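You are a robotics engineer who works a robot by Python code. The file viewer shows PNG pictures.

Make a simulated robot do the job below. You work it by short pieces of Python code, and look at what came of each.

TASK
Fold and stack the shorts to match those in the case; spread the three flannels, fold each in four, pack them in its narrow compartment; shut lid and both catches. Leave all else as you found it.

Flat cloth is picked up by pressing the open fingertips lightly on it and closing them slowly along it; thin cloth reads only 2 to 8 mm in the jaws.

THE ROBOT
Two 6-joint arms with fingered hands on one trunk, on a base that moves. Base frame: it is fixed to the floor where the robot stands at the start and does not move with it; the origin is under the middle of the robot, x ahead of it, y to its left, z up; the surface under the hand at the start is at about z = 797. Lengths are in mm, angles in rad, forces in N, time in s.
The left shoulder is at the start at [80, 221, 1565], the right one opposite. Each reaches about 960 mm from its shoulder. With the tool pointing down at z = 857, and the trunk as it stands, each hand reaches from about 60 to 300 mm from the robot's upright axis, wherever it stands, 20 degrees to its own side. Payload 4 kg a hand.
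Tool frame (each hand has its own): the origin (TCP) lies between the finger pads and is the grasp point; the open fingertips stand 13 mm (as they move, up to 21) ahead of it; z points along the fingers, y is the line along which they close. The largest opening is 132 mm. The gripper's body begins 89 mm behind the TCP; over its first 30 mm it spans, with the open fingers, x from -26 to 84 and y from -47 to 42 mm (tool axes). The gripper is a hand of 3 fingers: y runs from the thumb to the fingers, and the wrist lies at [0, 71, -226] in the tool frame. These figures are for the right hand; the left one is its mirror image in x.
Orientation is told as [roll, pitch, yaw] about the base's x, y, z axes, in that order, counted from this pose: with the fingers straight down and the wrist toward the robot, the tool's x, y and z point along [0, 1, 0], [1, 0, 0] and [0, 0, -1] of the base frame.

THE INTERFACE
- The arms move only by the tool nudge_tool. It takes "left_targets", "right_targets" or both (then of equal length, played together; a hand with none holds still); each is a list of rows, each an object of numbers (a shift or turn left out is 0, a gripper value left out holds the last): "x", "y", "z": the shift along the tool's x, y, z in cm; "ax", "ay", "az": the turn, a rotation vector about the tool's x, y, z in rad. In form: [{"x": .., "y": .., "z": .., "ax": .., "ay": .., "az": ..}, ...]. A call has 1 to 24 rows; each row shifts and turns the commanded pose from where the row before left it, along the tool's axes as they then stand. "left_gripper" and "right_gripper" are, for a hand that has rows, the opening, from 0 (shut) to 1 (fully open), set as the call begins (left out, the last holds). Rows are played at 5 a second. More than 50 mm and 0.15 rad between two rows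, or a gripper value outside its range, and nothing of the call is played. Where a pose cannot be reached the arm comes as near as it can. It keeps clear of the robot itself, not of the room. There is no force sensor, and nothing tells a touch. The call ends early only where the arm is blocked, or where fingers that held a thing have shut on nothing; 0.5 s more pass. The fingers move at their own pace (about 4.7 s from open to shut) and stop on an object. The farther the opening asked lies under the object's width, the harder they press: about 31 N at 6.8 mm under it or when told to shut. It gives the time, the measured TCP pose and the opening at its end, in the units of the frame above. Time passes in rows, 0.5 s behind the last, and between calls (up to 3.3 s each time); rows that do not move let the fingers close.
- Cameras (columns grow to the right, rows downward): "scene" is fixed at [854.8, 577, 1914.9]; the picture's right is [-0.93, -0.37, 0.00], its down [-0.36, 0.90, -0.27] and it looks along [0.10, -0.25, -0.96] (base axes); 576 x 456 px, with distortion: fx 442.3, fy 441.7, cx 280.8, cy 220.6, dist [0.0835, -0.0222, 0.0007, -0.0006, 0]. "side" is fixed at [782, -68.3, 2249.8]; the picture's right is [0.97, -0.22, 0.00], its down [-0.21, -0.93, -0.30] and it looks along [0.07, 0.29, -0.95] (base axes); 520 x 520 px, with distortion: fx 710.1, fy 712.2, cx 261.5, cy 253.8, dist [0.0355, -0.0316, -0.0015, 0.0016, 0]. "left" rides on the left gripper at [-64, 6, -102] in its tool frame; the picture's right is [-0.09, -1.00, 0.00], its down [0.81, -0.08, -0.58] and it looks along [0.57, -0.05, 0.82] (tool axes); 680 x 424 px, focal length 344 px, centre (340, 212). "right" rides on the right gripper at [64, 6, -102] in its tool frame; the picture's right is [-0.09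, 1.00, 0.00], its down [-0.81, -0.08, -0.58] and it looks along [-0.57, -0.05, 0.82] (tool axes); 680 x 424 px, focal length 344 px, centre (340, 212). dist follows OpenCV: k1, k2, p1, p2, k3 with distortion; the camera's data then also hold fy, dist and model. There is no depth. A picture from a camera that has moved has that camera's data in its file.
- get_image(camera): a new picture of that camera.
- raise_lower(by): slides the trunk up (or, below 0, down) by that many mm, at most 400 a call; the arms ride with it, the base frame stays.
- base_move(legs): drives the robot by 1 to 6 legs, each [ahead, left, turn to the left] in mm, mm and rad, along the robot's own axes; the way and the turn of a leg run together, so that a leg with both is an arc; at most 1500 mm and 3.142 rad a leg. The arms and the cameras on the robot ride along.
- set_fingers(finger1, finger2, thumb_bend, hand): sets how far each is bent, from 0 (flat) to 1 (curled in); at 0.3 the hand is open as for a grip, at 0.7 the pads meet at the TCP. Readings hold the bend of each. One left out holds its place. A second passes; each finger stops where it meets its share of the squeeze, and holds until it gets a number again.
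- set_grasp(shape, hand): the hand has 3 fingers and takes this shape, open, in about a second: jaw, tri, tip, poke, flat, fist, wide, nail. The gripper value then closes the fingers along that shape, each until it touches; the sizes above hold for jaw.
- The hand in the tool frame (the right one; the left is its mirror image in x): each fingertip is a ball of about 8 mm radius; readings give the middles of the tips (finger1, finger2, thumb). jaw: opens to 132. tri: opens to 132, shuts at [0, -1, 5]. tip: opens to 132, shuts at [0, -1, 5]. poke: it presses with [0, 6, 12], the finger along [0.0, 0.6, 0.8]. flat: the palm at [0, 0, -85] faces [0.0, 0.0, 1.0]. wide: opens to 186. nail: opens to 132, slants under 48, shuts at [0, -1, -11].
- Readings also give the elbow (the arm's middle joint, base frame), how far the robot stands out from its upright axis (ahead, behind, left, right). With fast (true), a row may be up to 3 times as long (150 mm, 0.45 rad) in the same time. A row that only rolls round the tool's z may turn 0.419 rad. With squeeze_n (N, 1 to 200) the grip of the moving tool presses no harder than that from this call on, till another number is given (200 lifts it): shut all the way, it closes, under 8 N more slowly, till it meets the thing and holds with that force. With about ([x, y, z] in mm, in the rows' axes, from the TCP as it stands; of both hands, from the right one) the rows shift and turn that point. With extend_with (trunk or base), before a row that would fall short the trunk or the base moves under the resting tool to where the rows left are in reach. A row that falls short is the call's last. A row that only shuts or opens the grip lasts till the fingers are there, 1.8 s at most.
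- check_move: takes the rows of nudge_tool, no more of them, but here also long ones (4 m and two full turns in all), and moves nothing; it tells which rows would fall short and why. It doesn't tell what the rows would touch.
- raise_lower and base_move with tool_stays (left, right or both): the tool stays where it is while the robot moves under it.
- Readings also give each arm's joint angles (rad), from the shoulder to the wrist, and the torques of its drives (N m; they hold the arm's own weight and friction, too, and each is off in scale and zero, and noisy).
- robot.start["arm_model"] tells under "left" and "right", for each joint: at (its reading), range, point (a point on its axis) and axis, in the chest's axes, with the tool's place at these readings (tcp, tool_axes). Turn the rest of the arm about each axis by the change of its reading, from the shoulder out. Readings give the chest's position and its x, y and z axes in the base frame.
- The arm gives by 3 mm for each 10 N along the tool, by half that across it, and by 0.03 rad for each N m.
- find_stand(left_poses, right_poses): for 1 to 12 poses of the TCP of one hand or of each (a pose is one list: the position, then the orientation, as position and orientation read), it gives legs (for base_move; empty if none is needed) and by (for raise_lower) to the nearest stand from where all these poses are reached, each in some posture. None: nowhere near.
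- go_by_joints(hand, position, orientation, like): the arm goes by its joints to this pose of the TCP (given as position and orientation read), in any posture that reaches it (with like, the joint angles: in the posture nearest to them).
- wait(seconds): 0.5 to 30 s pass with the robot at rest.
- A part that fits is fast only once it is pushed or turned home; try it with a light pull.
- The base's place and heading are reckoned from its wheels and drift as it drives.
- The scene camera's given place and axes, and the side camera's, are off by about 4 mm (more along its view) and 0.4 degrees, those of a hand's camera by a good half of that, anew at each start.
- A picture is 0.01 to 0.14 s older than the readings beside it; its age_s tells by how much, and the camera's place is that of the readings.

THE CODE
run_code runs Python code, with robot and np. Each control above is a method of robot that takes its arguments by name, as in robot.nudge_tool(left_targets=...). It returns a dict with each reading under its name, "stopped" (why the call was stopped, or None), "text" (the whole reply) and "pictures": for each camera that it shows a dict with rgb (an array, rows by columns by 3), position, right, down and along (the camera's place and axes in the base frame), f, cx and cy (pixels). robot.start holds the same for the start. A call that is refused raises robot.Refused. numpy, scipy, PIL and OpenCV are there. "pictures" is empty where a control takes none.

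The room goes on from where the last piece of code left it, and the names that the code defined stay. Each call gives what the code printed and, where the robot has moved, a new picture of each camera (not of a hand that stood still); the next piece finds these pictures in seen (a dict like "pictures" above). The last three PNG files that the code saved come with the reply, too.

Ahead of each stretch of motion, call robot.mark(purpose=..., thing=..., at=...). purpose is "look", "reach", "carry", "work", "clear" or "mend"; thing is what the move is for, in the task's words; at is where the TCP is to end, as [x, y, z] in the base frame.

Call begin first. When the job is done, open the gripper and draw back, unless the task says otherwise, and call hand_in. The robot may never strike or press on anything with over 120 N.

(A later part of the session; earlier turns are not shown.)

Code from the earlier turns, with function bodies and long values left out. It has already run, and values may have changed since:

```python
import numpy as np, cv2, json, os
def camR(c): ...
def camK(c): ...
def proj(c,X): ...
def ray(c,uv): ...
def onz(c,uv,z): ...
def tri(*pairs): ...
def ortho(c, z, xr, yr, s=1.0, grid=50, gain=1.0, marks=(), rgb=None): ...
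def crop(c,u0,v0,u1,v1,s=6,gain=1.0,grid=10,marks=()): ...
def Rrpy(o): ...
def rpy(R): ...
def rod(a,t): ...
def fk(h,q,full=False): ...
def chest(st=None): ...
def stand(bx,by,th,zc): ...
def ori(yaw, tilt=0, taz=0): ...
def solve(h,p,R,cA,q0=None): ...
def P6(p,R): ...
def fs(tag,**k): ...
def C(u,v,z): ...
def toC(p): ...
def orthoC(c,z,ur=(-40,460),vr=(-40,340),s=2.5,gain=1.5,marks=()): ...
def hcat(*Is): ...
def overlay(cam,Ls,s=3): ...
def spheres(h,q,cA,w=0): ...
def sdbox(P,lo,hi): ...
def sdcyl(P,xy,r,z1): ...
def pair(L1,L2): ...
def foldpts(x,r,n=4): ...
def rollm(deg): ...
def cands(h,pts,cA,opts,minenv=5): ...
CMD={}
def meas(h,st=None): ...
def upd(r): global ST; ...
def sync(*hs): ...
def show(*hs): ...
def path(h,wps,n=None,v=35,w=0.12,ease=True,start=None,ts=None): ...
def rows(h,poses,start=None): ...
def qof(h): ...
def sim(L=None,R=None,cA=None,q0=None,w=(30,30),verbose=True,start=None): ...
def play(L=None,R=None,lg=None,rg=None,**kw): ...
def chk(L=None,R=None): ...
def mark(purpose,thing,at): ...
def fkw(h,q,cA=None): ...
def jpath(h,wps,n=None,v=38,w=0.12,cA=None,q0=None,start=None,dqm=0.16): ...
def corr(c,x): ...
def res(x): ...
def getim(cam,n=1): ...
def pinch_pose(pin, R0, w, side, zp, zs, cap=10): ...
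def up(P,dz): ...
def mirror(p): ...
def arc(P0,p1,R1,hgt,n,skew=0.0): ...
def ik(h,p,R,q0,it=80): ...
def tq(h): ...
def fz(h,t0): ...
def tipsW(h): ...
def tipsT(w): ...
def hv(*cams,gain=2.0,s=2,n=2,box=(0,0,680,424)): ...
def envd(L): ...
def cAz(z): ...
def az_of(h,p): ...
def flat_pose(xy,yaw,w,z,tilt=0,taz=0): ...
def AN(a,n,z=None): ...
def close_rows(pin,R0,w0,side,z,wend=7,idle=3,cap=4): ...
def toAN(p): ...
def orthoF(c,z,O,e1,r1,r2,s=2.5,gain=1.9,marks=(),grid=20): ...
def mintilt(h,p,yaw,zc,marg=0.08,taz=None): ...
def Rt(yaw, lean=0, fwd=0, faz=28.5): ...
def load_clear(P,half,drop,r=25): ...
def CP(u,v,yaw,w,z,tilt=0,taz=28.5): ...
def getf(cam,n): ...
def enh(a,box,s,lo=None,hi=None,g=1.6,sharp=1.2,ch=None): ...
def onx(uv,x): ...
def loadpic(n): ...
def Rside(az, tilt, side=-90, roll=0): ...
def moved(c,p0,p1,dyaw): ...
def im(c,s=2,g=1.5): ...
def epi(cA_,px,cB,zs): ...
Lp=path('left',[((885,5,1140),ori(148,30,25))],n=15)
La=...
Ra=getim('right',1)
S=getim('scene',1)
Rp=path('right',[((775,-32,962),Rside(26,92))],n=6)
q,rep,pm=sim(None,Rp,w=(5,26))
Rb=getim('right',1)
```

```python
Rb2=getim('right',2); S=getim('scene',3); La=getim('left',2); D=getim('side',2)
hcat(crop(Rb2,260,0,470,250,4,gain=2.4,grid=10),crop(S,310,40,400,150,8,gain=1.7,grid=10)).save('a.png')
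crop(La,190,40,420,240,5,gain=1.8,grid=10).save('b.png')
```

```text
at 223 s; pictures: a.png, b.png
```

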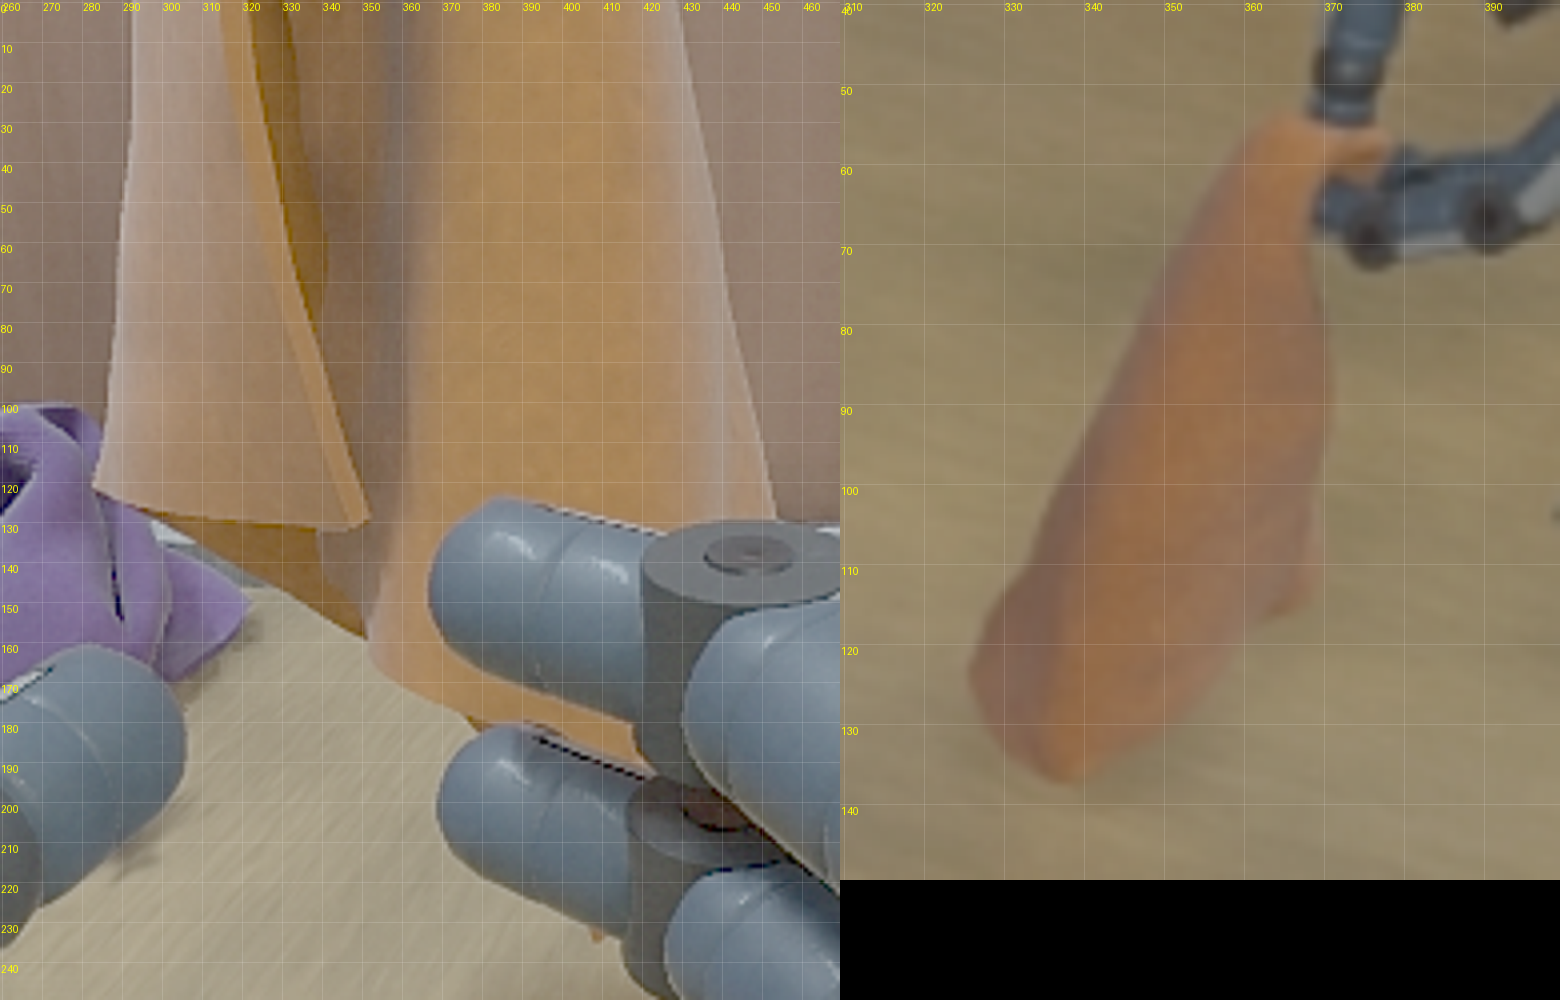

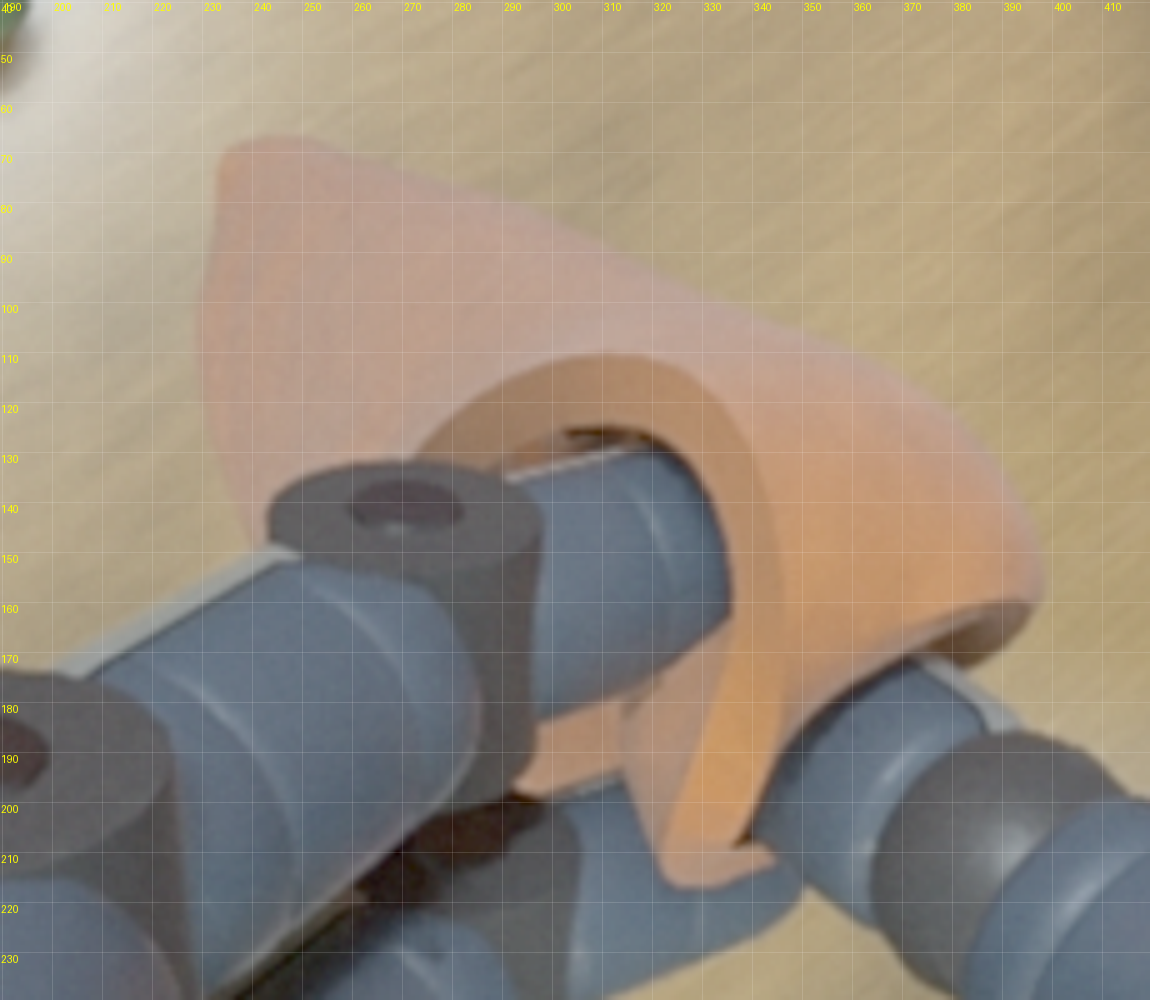

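```python
for px in [(283,122),(300,127),(325,130),(347,131),(338,135)]:
    print(px); epi(Rb2,px,[La,S],[960,955,950,945,940,930])
```

```text
(283, 122)
960 [847.  43. 960.] [array([206., 153.]), array([369., 125.])]
955 [860.  53. 955.] [array([213., 133.]), array([362., 128.])]
950 [873.  63. 950.] [array([220., 114.]), array([355., 131.])]
945 [886.  73. 945.] [array([227.,  96.]), array([348., 133.])]
940 [899.  83. 940.] [array([233.,  77.]), array([341., 136.])]
930 [924. 103. 930.] [array([246.,  43.]), array([328., 141.])]
(300, 127)
960 [841.  27. 960.] [array([212., 174.]), array([373., 120.])]
955 [854.  36. 955.] [array([219., 156.]), array([367., 123.])]
950 [866.  45. 950.] [array([226., 138.]), array([360., 125.])]
945 [879.  54. 945.] [array([233., 121.]), array([354., 127.])]
940 [891.  62. 940.] [array([240., 105.]), array([347., 130.])]
930 [916.  80. 930.] [array([252.,  73.]), array([335., 134.])]
(325, 130)
960 [840.  10. 960.] [array([223., 193.]), array([376., 114.])]
955 [852.  18. 955.] [array([231., 176.]), array([370., 116.])]
950 [864.  25. 950.] [array([238., 160.]), array([364., 118.])]
945 [877.  32. 945.] [array([246., 145.]), array([357., 120.])]
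940 [889.  40. 940.] [array([253., 130.]), array([351., 122.])]
930 [914.  55. 930.] [array([266., 101.]), array([339., 126.])]
(347, 131)
960 [841.  -3. 960.] [array([233., 205.]), array([378., 110.])]
955 [853.   4. 955.] [array([242., 189.]), array([371., 111.])]
950 [866.  10. 950.] [array([250., 175.]), array([365., 113.])]
945 [878.  17. 945.] [array([257., 160.]), array([359., 114.])]
940 [890.  23. 940.] [array([265., 146.]), array([353., 116.])]
930 [915.  36. 930.] [array([279., 119.]), array([341., 119.])]
(338, 135)
960 [834.  -0. 960.] [array([225., 207.]), array([380., 111.])]
955 [846.   6. 955.] [array([233., 192.]), array([374., 113.])]
950 [858.  13. 950.] [array([240., 177.]), array([368., 115.])]
945 [870.  19. 945.] [array([248., 162.]), array([362., 116.])]
940 [882.  26. 940.] [array([255., 148.]), array([356., 118.])]
930 [906.  39. 930.] [array([269., 122.]), array([344., 122.])]
at 223 s; pictures: none, as the robot has not moved
```

```python
def under(tip,az,tilt,w):
    R=ori(az-180,tilt,az); t=tipsT(w); return np.array(tip,float)-R@t[:2].mean(0),R
for dz in (60,80):
  for az in (0,10):
    Lp=path('left',[((885,5,1140+dz),CMD['left'][1])],n=14)
    P0=under((835,30,925+dz),az,112,54); P1=under((886,36,932+dz),az,112,54); P2=under((886,36,964+dz),az,112,54)
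    Rp=path('right',[P0],n=14); Rp+=path('right',[P1,P2],n=6,start=Rp[-1])
    print(dz,az,P0[0].round(),P2[0].round(),(P2[0]+P2[1]@tipsT(54)[2]).round()); q,rep,pm=sim(Lp,Rp,w=(5,54))
```

```text
60 0 [ 817.   30. 1016.] [ 868.   36. 1055.] [ 858.   36. 1089.]
left n 14 {'err': 0.0, 'marg': 0.229, 'env': (174, 'table', 0), 'dq': 0.013, 'step': 4.898, 'rot': 0.0, 'sing': 1.648} q [ 0.15  0.72  2.12 -0.09 -1.78  2.67]
right n 20 {'err': 0.651, 'marg': 0.0, 'env': (-21, 'table', 11), 'dq': 0.254, 'step': 21.296, 'rot': 0.127, 'sing': 0.992, 'first_bad': 8.0} q [-0.97  0.85  0.21  2.86 -1.58 -0.43]
arm gap (15, 19)
60 10 [ 817.   27. 1016.] [ 868.   33. 1055.] [ 858.   31. 1089.]
left n 14 {'err': 0.0, 'marg': 0.229, 'env': (174, 'table', 0), 'dq': 0.013, 'step': 4.898, 'rot': 0.0, 'sing': 1.648} q [ 0.15  0.72  2.12 -0.09 -1.78  2.67]
right n 20 {'err': 0.575, 'marg': 0.0, 'env': (-19, 'table', 12), 'dq': 0.219, 'step': 21.296, 'rot': 0.128, 'sing': 1.014, 'first_bad': 9.0} q [-0.92  0.83  0.27  2.86 -1.54 -0.21]
arm gap (25, 15)
80 0 [ 817.   30. 1036.] [ 868.   36. 1075.] [ 858.   36. 1109.]
left n 14 {'err': 0.0, 'marg': 0.188, 'env': (174, 'table', 0), 'dq': 0.017, 'step': 6.531, 'rot': 0.0, 'sing': 1.649} q [ 0.15  0.77  2.11 -0.09 -1.82  2.67]
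right n 20 {'err': 0.65, 'marg': 0.0, 'env': (-9, 'table', 12), 'dq': 0.208, 'step': 21.296, 'rot': 0.127, 'sing': 0.988, 'first_bad': 8.0} q [-0.97  0.87  0.21  2.86 -1.58 -0.43]
arm gap (13, 19)
80 10 [ 817.   27. 1036.] [ 868.   33. 1075.] [ 858.   31. 1109.]
left n 14 {'err': 0.0, 'marg': 0.188, 'env': (174, 'table', 0), 'dq': 0.017, 'step': 6.531, 'rot': 0.0, 'sing': 1.649} q [ 0.15  0.77  2.11 -0.09 -1.82  2.67]
right n 20 {'err': 0.512, 'marg': 0.0, 'env': (0, 'table', 14), 'dq': 0.215, 'step': 21.296, 'rot': 0.128, 'sing': 1.013, 'first_bad': 9.0} q [-0.92  0.88  0.21  2.86 -1.56 -0.23]
arm gap (22, 13)
at 223 s; pictures: none, as the robot has not moved
```

```python
def under(tip,az,tilt,w):
    R=ori(az,tilt,az); t=tipsT(w); return np.array(tip,float)-R@t[2],R
for az in (0,10,20):
    P0=under((835,28,932),az,112,50); P1=under((884,35,934),az,112,50); P2=under((887,35,972),az,112,50)
    Rp=path('right',[P0],n=14); Rp+=path('right',[P1,P2],n=6,start=Rp[-1])
    print(az,P0[0].round(),P2[0].round(),(P2[0]+P2[1]@tipsT(50)[0]).round()); q,rep,pm=sim(None,Rp,w=(5,50))
    # onward: curtain and laying
    Lq=path('left',[((930,110,1090),ori(150,25,10)),((980,110,1060),ori(150,28,10)),((720,110,830),ori(150,5,10))],n=30)
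    Rq=path('right',[((870,-20,1020),ori(50,85,15)),((930,-90,1090),ori(90,55,15)),((980,-100,1060),ori(105,45,15)),((720,-100,830),ori(115,15,15))],n=30,start=Rp[-1],ts=[5,12,18,30])
    sim(Lq,Rq,q0=q,w=(5,5),start={'left':CMD['left'],'right':Rp[-1]})
```

```text
0 [819.  28. 962.] [ 871.   35. 1002.] [ 863.   47. 1035.]
right n 20 {'err': 0.0, 'marg': 0.761, 'env': (49, 'bottle', 0), 'dq': 0.271, 'step': 21.071, 'rot': 0.142, 'sing': 0.535} q [-1.01  0.6   0.94 -1.03 -0.59  1.12]
arm gap (-27, 19)
left n 30 {'err': 0.0, 'marg': 0.321, 'env': (48, 'heapg', 24), 'dq': 0.088, 'step': 36.742, 'rot': 0.024, 'sing': 1.289} q [ 0.52 -0.16  2.16  0.35 -1.31  2.6 ]
right n 30 {'err': 0.0, 'marg': 0.42, 'env': (94, 'bottle', 27), 'dq': 0.287, 'step': 47.941, 'rot': 0.165, 'sing': 0.621} q [-0.88  0.47  1.34 -0.73 -1.52 -1.59]
arm gap (-20, 0)
10 [819.  25. 962.] [ 871.   32. 1002.] [ 862.   43. 1035.]
right n 20 {'err': 0.0, 'marg': 0.888, 'env': (48, 'bottle', 0), 'dq': 0.286, 'step': 21.071, 'rot': 0.137, 'sing': 0.348} q [-0.94  0.54  1.05 -0.68 -0.43  0.73]
arm gap (3, 19)
left n 30 {'err': 0.0, 'marg': 0.321, 'env': (48, 'heapg', 24), 'dq': 0.088, 'step': 36.742, 'rot': 0.024, 'sing': 1.289} q [ 0.52 -0.16  2.16  0.35 -1.31  2.6 ]
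right n 30 {'err': 0.0, 'marg': 0.42, 'env': (94, 'bottle', 27), 'dq': 0.197, 'step': 47.941, 'rot': 0.162, 'sing': 0.493} q [-0.88  0.47  1.34 -0.73 -1.52 -1.59]
arm gap (4, 0)
20 [820.  22. 962.] [ 872.   29. 1002.] [ 861.   38. 1035.]
right n 20 {'err': 0.0, 'marg': 0.932, 'env': (46, 'bottle', 0), 'dq': 0.211, 'step': 21.071, 'rot': 0.133, 'sing': 0.231} q [-0.87  0.51  1.09 -0.08 -0.35  0.09]
arm gap (31, 12)
left n 30 {'err': 0.0, 'marg': 0.321, 'env': (48, 'heapg', 24), 'dq': 0.088, 'step': 36.742, 'rot': 0.024, 'sing': 1.289} q [ 0.52 -0.16  2.16  0.35 -1.31  2.6 ]
right n 30 {'err': 0.0, 'marg': 0.42, 'env': (94, 'bottle', 27), 'dq': 0.178, 'step': 47.941, 'rot': 0.166, 'sing': 0.425} q [-0.88  0.47  1.34 -0.73 -1.52 -1.59]
arm gap (34, 0)
at 223 s; pictures: none, as the robot has not moved
```

```python
AZ,TL=19,112
P0=under((835,25,930),AZ,TL,50)
Rp=path('right',[((790,-10,960),ori(-20,104,22)),P0],n=14)
q,rep,pm=sim(None,Rp,w=(5,50))
if rep['right']['err']<1e-3 and pm[0]>15 and rep['right']['rot']<.15:
    r=play(None,Rp,rg=50); show('right'); print(tipsW('right').round())
    Rc=getim('right',1)
    crop(Rc,100,0,600,330,3,gain=2.2,grid=20).save('a.png')
```

```text
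right n 14 {'err': 0.0, 'marg': 0.974, 'env': (46, 'bottle', 0), 'dq': 0.261, 'step': 8.257, 'rot': 0.134, 'sing': 0.319} q [-0.89  0.36  1.21 -0.23 -0.32  0.24]
arm gap (32, 13)
right [819.   19.6 960.4] err [-0.6 -0.1  0.3] [0.005 0.002 0.01 ] w 49.3 tips [[12.6, 33.0, 6.0], [-12.1, 33.6, 5.1], [0.4, -34.3, 4.1]] q [-0.89, 0.351, 0.0, 1.218, -0.188, -0.316, 0.204] tq [-0.61, 16.49, -0.37, 4.0, -0.27, 1.1, 0.23]
t 226.7 stopped None chest [164.8, -24.8, 1320.4] base [159.4, -23.3, -0.486]
[[808.  29. 993.]
 [816.   5. 993.]
 [834.  26. 930.]]
at 227 s; pictures: scene, right, side, a.png
```

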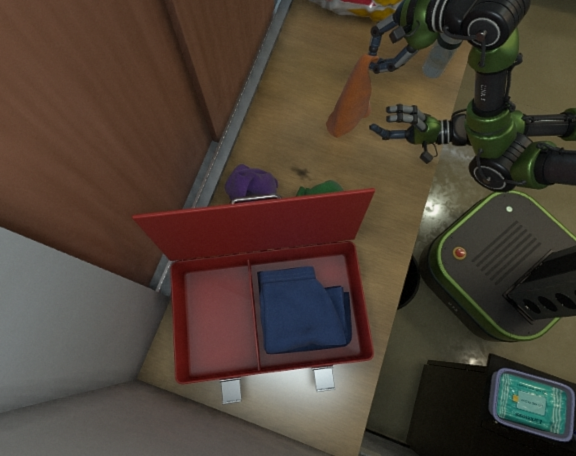

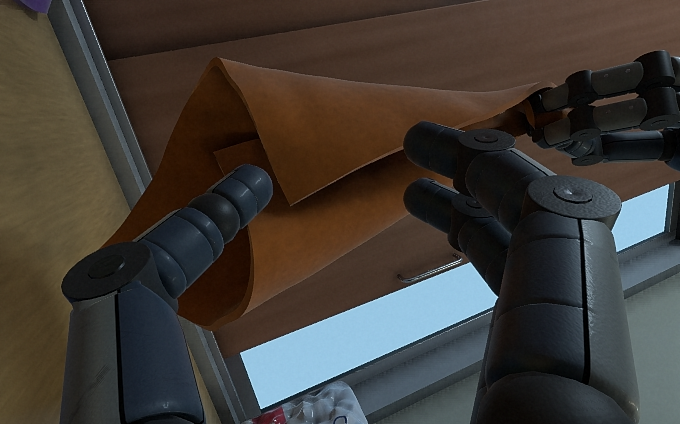

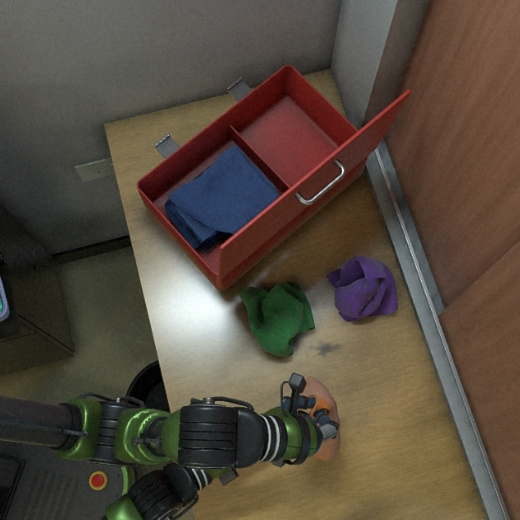

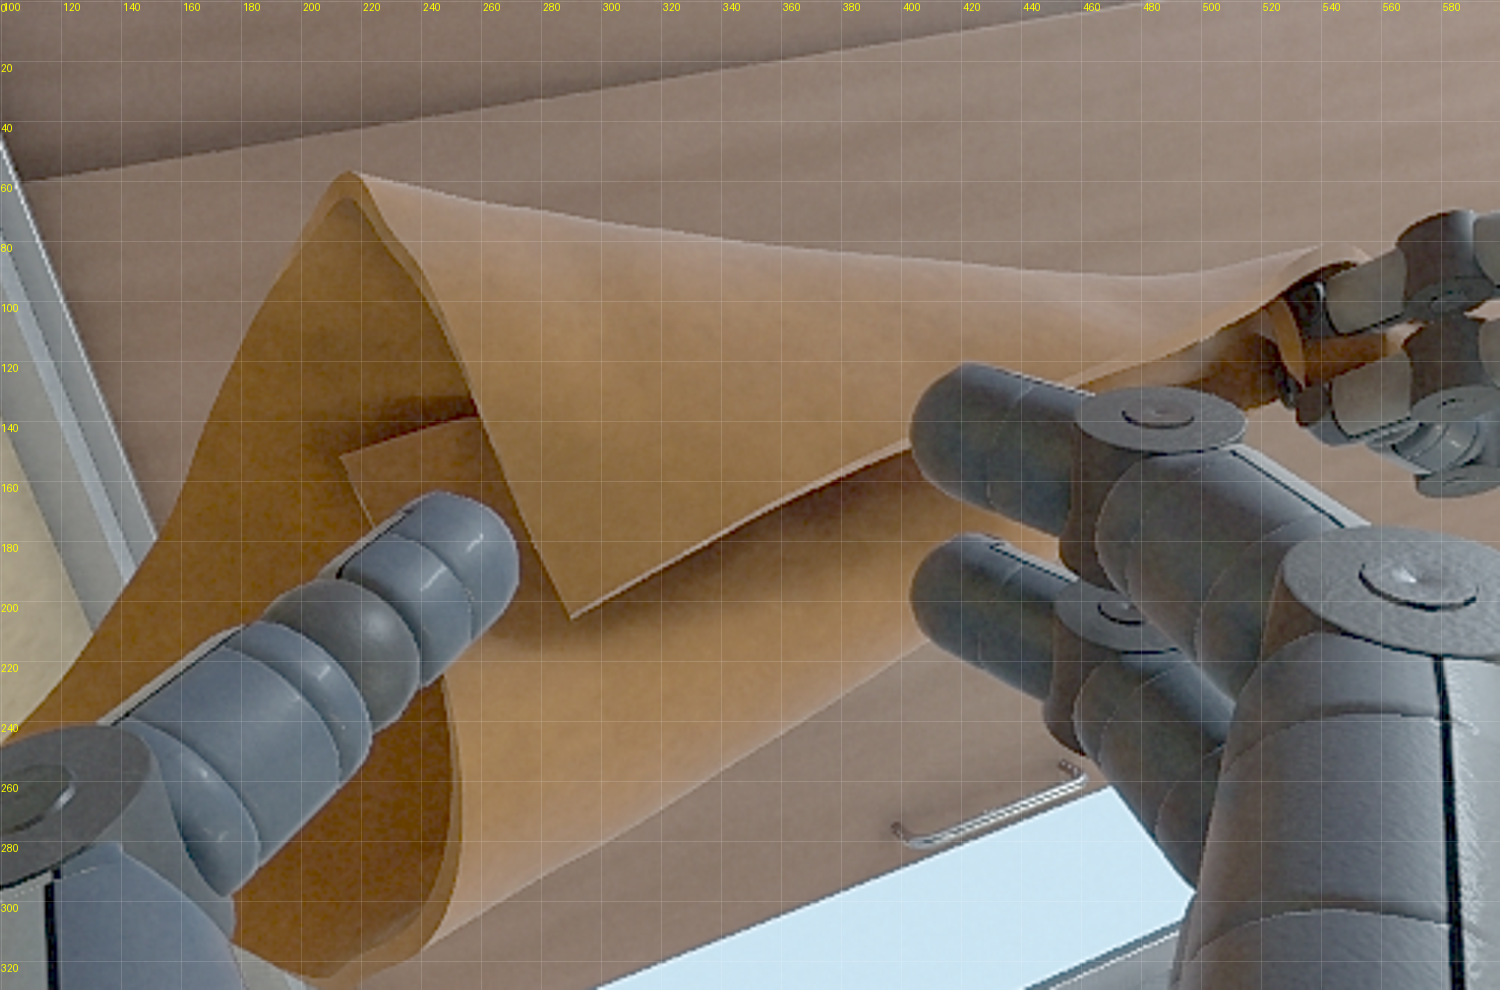

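```python
print('A',tri((Rc,(290,206)),(Rb2,(347,132))))
print('bend',tri((Rc,(216,58)),(Rb2,(283,122))))
print('B'); epi(Rc,(213,151),[Rb2],[940,935,930,925,920])
print('B edge'); epi(Rc,(258,138),[Rb2],[965,960,955,950])
print('A hem'); epi(Rc,(258,135),[Rb2],[954,952,950,948,946])
print('A edge'); epi(Rc,(380,157),[Rb2],[995,1000,1005,1010])
print('B hem'); epi(Rc,(248,225),[Rb2],[935,930,925,920])
```

```text
A (array([866.3,  10.6, 949. ]), [0.1, 0.1])
bend (array([903.6,  86.4, 937.7]), [0.5, 0.5])
B
940 [379.  60. 940.] [array([-10000.,   -387.])]
935 [524.  55. 935.] [array([-10000.,  -3977.])]
930 [669.  50. 930.] [array([-79., 438.])]
925 [814.  45. 925.] [array([260., 198.])]
920 [959.  40. 920.] [array([364., 124.])]
B edge
965 [1108.   38.  965.] [array([415.,  42.])]
960 [1053.   39.  960.] [array([399.,  56.])]
955 [998.  41. 955.] [array([378.,  73.])]
950 [942.  42. 950.] [array([352.,  95.])]
A hem
954 [980.  43. 954.] [array([368.,  79.])]
952 [958.  44. 952.] [array([358.,  88.])]
950 [937.  44. 950.] [array([347.,  97.])]
948 [915.  45. 948.] [array([334., 108.])]
946 [893.  45. 946.] [array([321., 119.])]
A edge
995 [857.  23. 995.] [array([312.,  55.])]
1000 [ 869.   21. 1000.] [array([324.,  41.])]
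1005 [ 880.   19. 1005.] [array([335.,  28.])]
1010 [ 891.   17. 1010.] [array([346.,  15.])]
B hem
935 [-469.  352.  935.] [array([-10000.,   -128.])]
930 [464. 111. 930.] [array([-10000.,  -1746.])]
925 [1398. -130.  925.] [array([568.,  36.])]
920 [2331. -371.  920.] [array([642.,  -8.])]
at 227 s; pictures: none, as the robot has not moved
```

```python
P1=under((878,36,929),AZ,TL,50); P2=under((883,37,966),AZ,TL,50)
Rp=path('right',[P1,P2],n=7)
q,rep,pm=sim(None,Rp,w=(5,50))
mark('reach','next corner of the orange flannel',P2[0])
r=play(None,Rp); Rd=getim('right',1); print(tipsW('right').round())
crop(Rd,100,0,600,330,2,gain=2.2,grid=0).save('a.png')
```

```text
right n 7 {'err': 0.0, 'marg': 0.937, 'env': (75, 'table', 1), 'dq': 0.083, 'step': 16.149, 'rot': 0.0, 'sing': 0.232} q [-0.88  0.5   1.09 -0.17 -0.34  0.18]
arm gap (26, 6)
[[ 856.   41. 1029.]
 [ 863.   17. 1029.]
 [ 882.   37.  966.]]
at 229 s; pictures: scene, right, side, a.png
```

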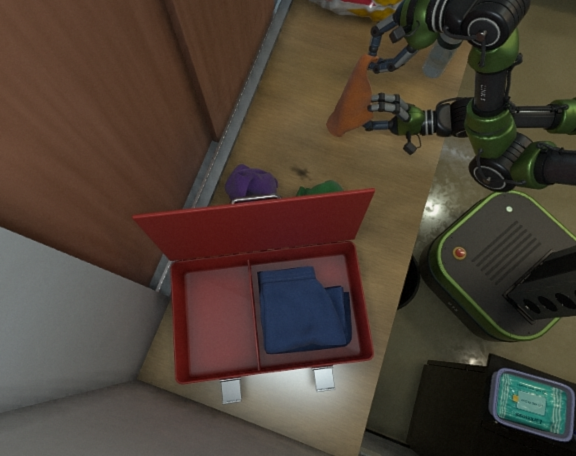

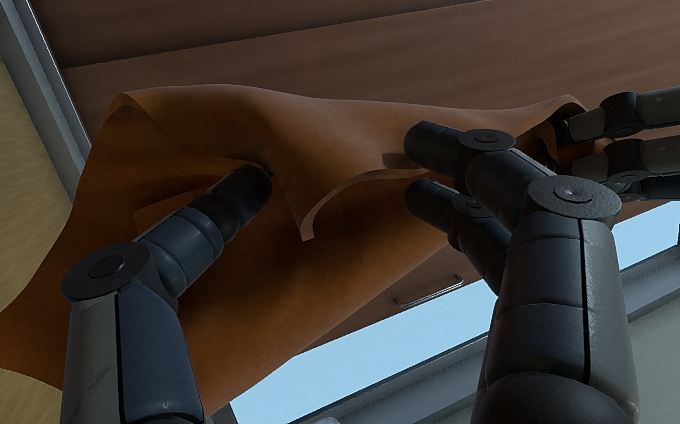

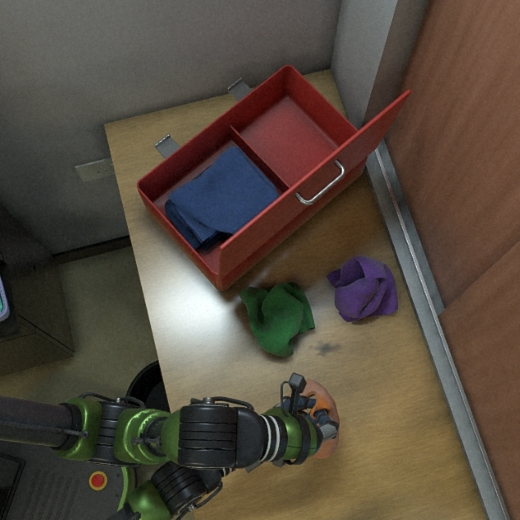

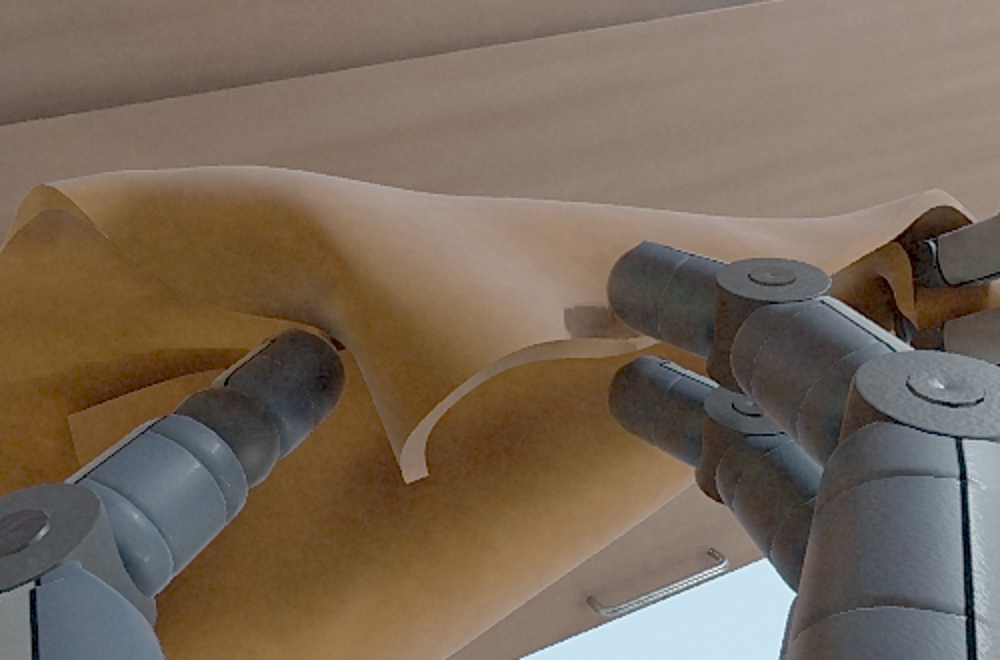

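```python
ws=list(np.arange(47,7,-5.))+[7]*3
Rp=[under((885,37,966),AZ,TL,w) for w in ws]
r=play(None,Rp,rg=0); show('right'); Rd=getim('right',1)
crop(Rd,100,0,600,330,2,gain=2.2,grid=0).save('a.png')
```

```text
right [876.7  34.2 976.8] err [-0.5 -0.1  0.6] [0.005 0.004 0.009] w 0.0 tips [[12.2, 6.2, 5.5], [-12.7, -1.5, 3.5], [-0.2, -2.5, 3.8]] q [-0.874, 0.541, 0.0, 0.967, -0.173, -0.255, 0.187] tq [-0.36, 17.17, 0.0, 3.23, -0.27, 0.87, 0.04]
t 235.3 stopped None chest [165.1, -24.7, 1320.4] base [159.4, -23.3, -0.486]
at 236 s; pictures: scene, right, side, a.png
```

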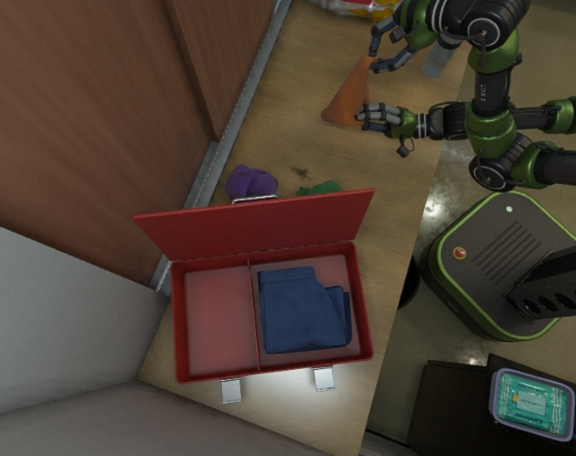

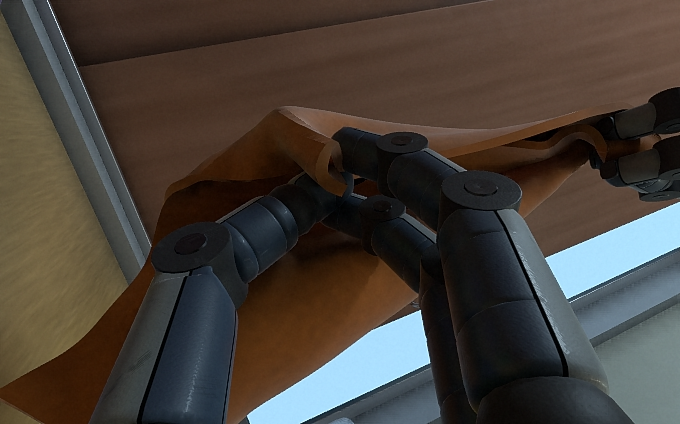

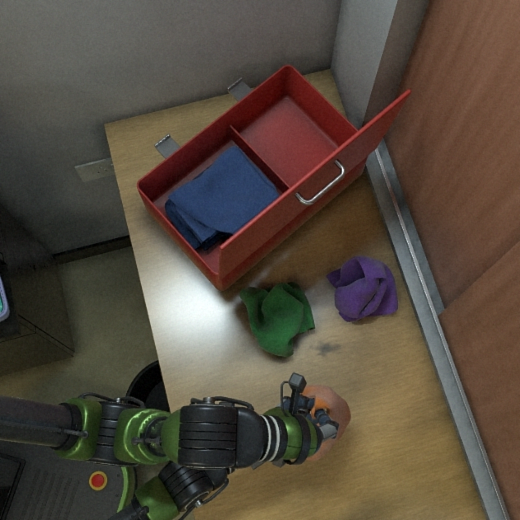

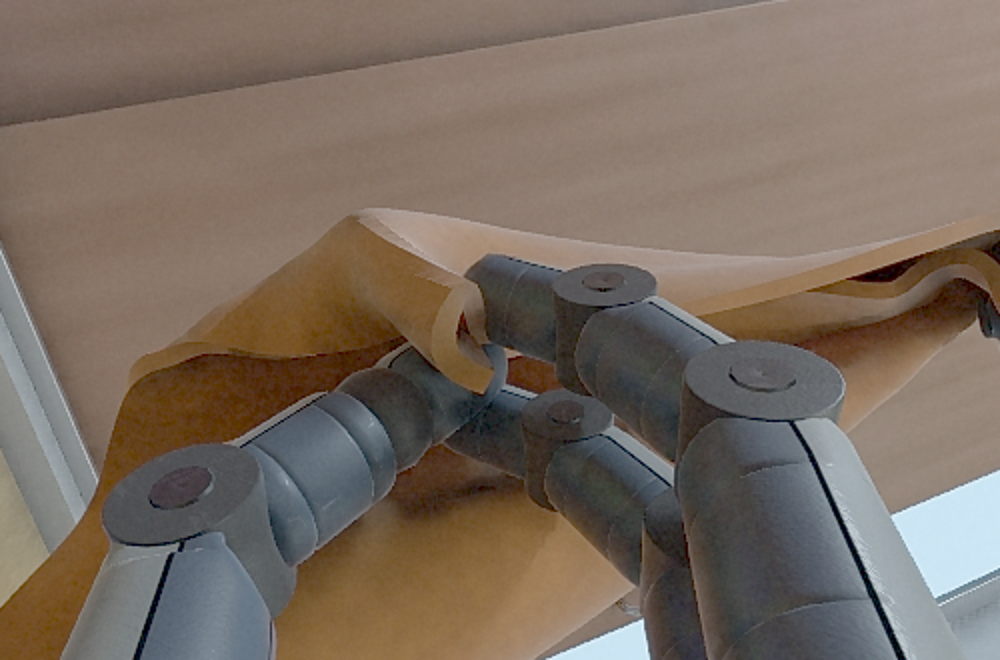

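```python
ts=[6,12,18]
Lp=path('left',[((905,45,1128),ori(150,29,20)),((920,85,1105),ori(152,27,15)),((930,100,1095),ori(155,25,10))],n=22,ts=ts)
Rp=path('right',[((845,-15,985),ori(45,92,19)),((870,-75,1030),ori(72,70,19)),((925,-98,1090),ori(98,52,20))],n=22,ts=ts)
print([round(np.linalg.norm(a[0]-b[0])) for a,b in zip(Rp,Lp)])
q,rep,pm=sim(Lp,Rp,w=(5,5))
if max(rep[h]['err'] for h in rep)<1e-3 and pm[0]>15 and min(rep[h]['env'][0] for h in rep)>25 and rep['right']['rot']<.15:
    mark('work','orange flannel: spread',[925,-98,1090])
    r=play(Lp,Rp); show()
    S=getim('scene',2); D=getim('side',2)
    hcat(crop(S,270,0,450,170,5,gain=1.6,grid=0),crop(D,250,330,410,510,5,gain=1.6,grid=0)).save('a.png')
```

```text
[166, 164, 163, 163, 163, 164, 165, 167, 168, 170, 172, 176, 180, 183, 185, 188, 190, 193, 195, 197, 198, 198]
left n 22 {'err': 0.0, 'marg': 0.259, 'env': (132, 'lid', 20), 'dq': 0.02, 'step': 8.146, 'rot': 0.012, 'sing': 1.484} q [ 0.44  0.52  2.03  0.19 -1.48  2.74]
right n 22 {'err': 0.0, 'marg': 0.652, 'env': (93, 'bottle', 14), 'dq': 0.109, 'step': 13.721, 'rot': 0.09, 'sing': 0.301} q [-0.75  0.89  1.17 -0.64 -1.34 -1.2 ]
arm gap (28, 3)
left [ 929.5   90.1 1095.8] err [-0.5 -9.9  0.8] [-0.024  0.005 -0.021] w 0.0 tips [[-11.5, 4.9, 6.3], [11.7, 0.9, 3.9], [-0.5, -4.9, 4.2]] q [0.438, 0.52, 0.0, 2.039, 0.213, -1.489, 2.758] tq [14.99, 16.99, -0.58, 6.52, -6.64, 0.54, -2.7]
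right [ 923.7  -85.  1088.5] err [-1.3 13.  -1.5] [0.01  0.002 0.011] w 0.0 tips [[11.6, 14.8, 10.1], [-12.3, -7.7, 0.5], [0.5, 12.0, -4.1]] q [-0.768, 0.887, 0.0, 1.178, -0.639, -1.339, -1.197] tq [15.93, 21.75, 0.45, 3.11, -7.44, -2.6, 0.18]
t 240.8 stopped None chest [165.7, -24.3, 1320.4] base [159.4, -23.3, -0.486]
at 242 s; pictures: scene, right, left, side, a.png
```

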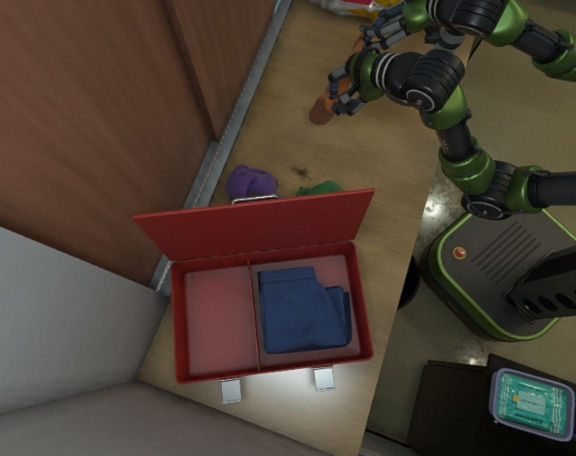

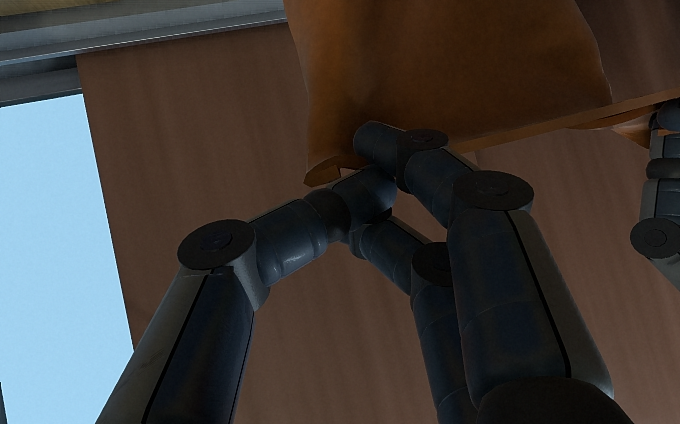

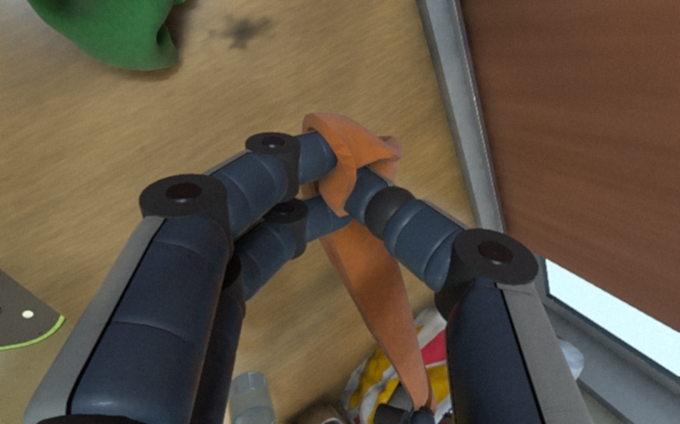

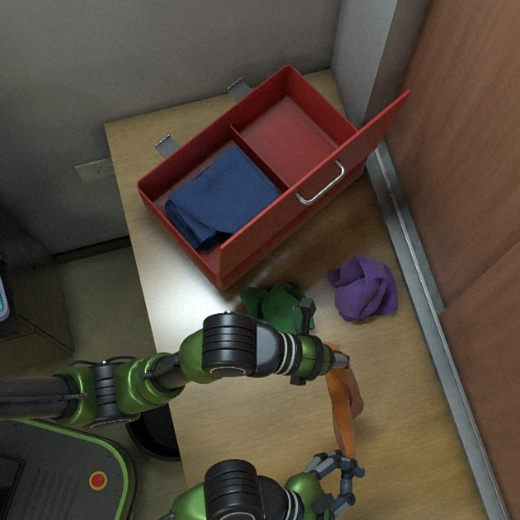

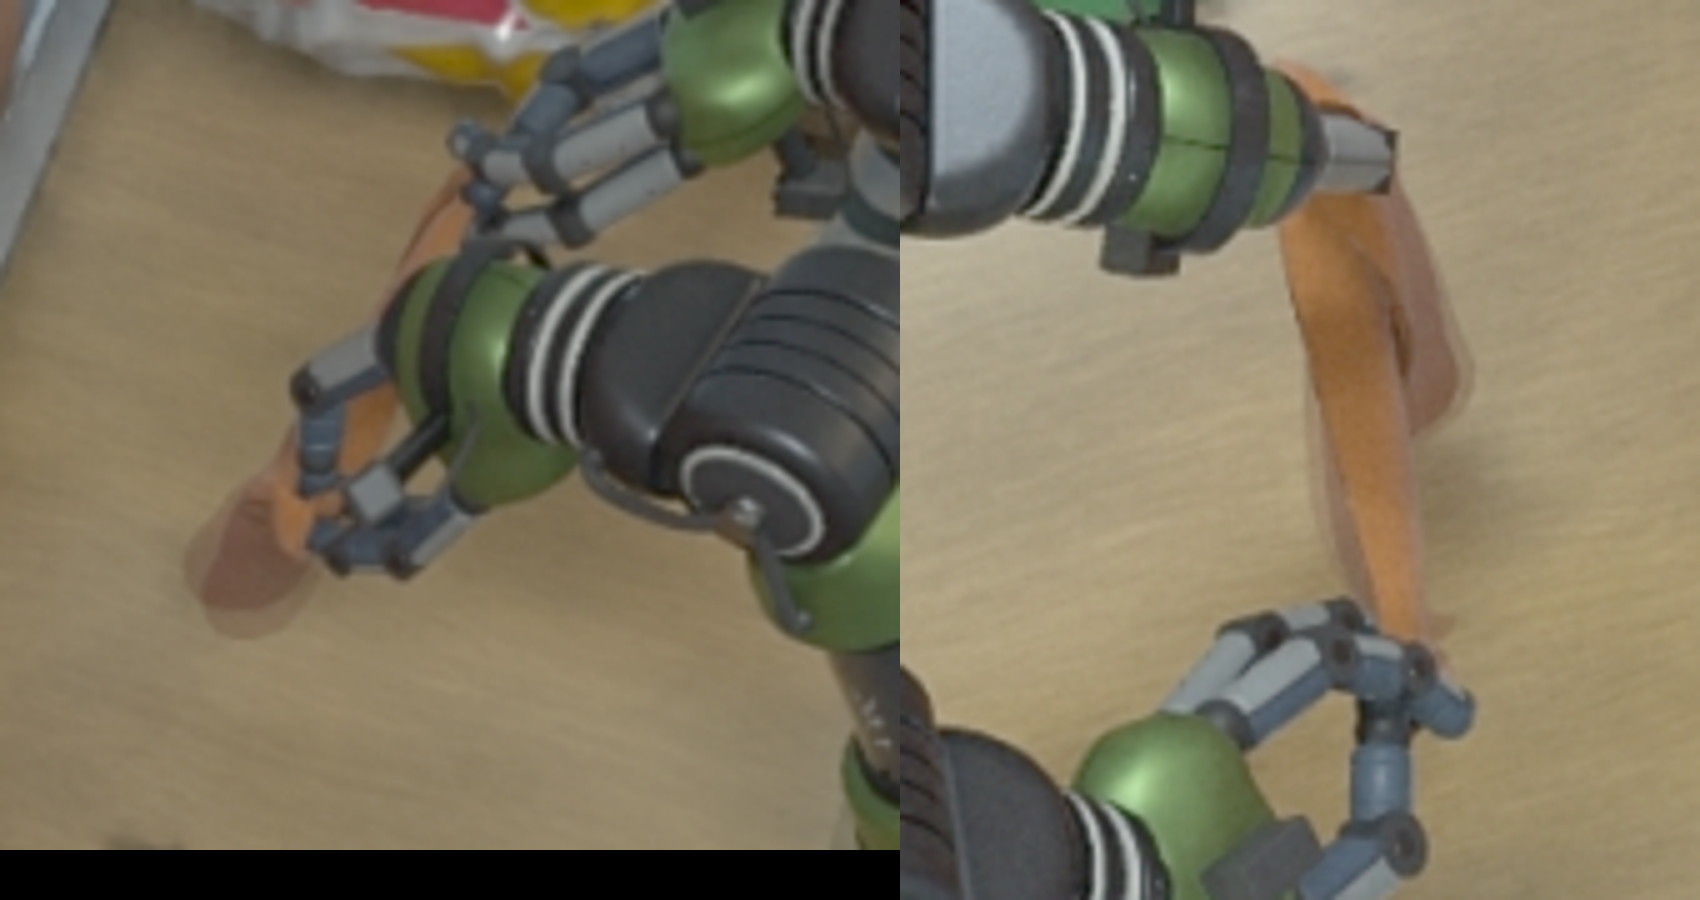

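```python
Lp=path('left',[((930,83,1095),None)],n=3,ease=False)
Rp=path('right',[((925,-76,1090),None)],n=3,ease=False)
mark('mend','orange flannel: ease the taut edge',[925,-76,1090])
r=play(Lp,Rp); show()
S=getim('scene',2); D=getim('side',2)
hcat(crop(S,270,0,450,170,5,gain=1.6,grid=0),crop(D,250,330,410,510,5,gain=1.6,grid=0)).save('a.png')
hv('left','right',s=1,gain=2.2,n=1).save('b.png')
```

```text
left [ 931.    81.7 1095.6] err [ 1.  -1.3  0.6] [-0.003  0.001 -0.006] w 0.0 tips [[-11.5, 4.9, 6.3], [12.0, 1.1, 4.6], [0.4, -3.9, 3.7]] q [0.405, 0.52, 0.0, 2.035, 0.162, -1.48, 2.765] tq [2.19, 16.5, -0.89, 7.3, -0.94, 1.04, -0.46]
right [ 923.7  -74.3 1089.7] err [-1.3  1.7 -0.3] [0.001 0.003 0.002] w 0.0 tips [[12.2, 6.5, 7.4], [-12.5, -9.0, 0.1], [0.8, 10.4, -4.0]] q [-0.789, 0.901, 0.0, 1.154, -0.665, -1.349, -1.173] tq [2.38, 21.99, 0.32, 3.84, -1.78, 0.09, 0.21]
t 243.2 stopped None chest [165.7, -24.4, 1320.4] base [159.4, -23.3, -0.486]
at 245 s; pictures: scene, right, left, side, a.png, b.png
```

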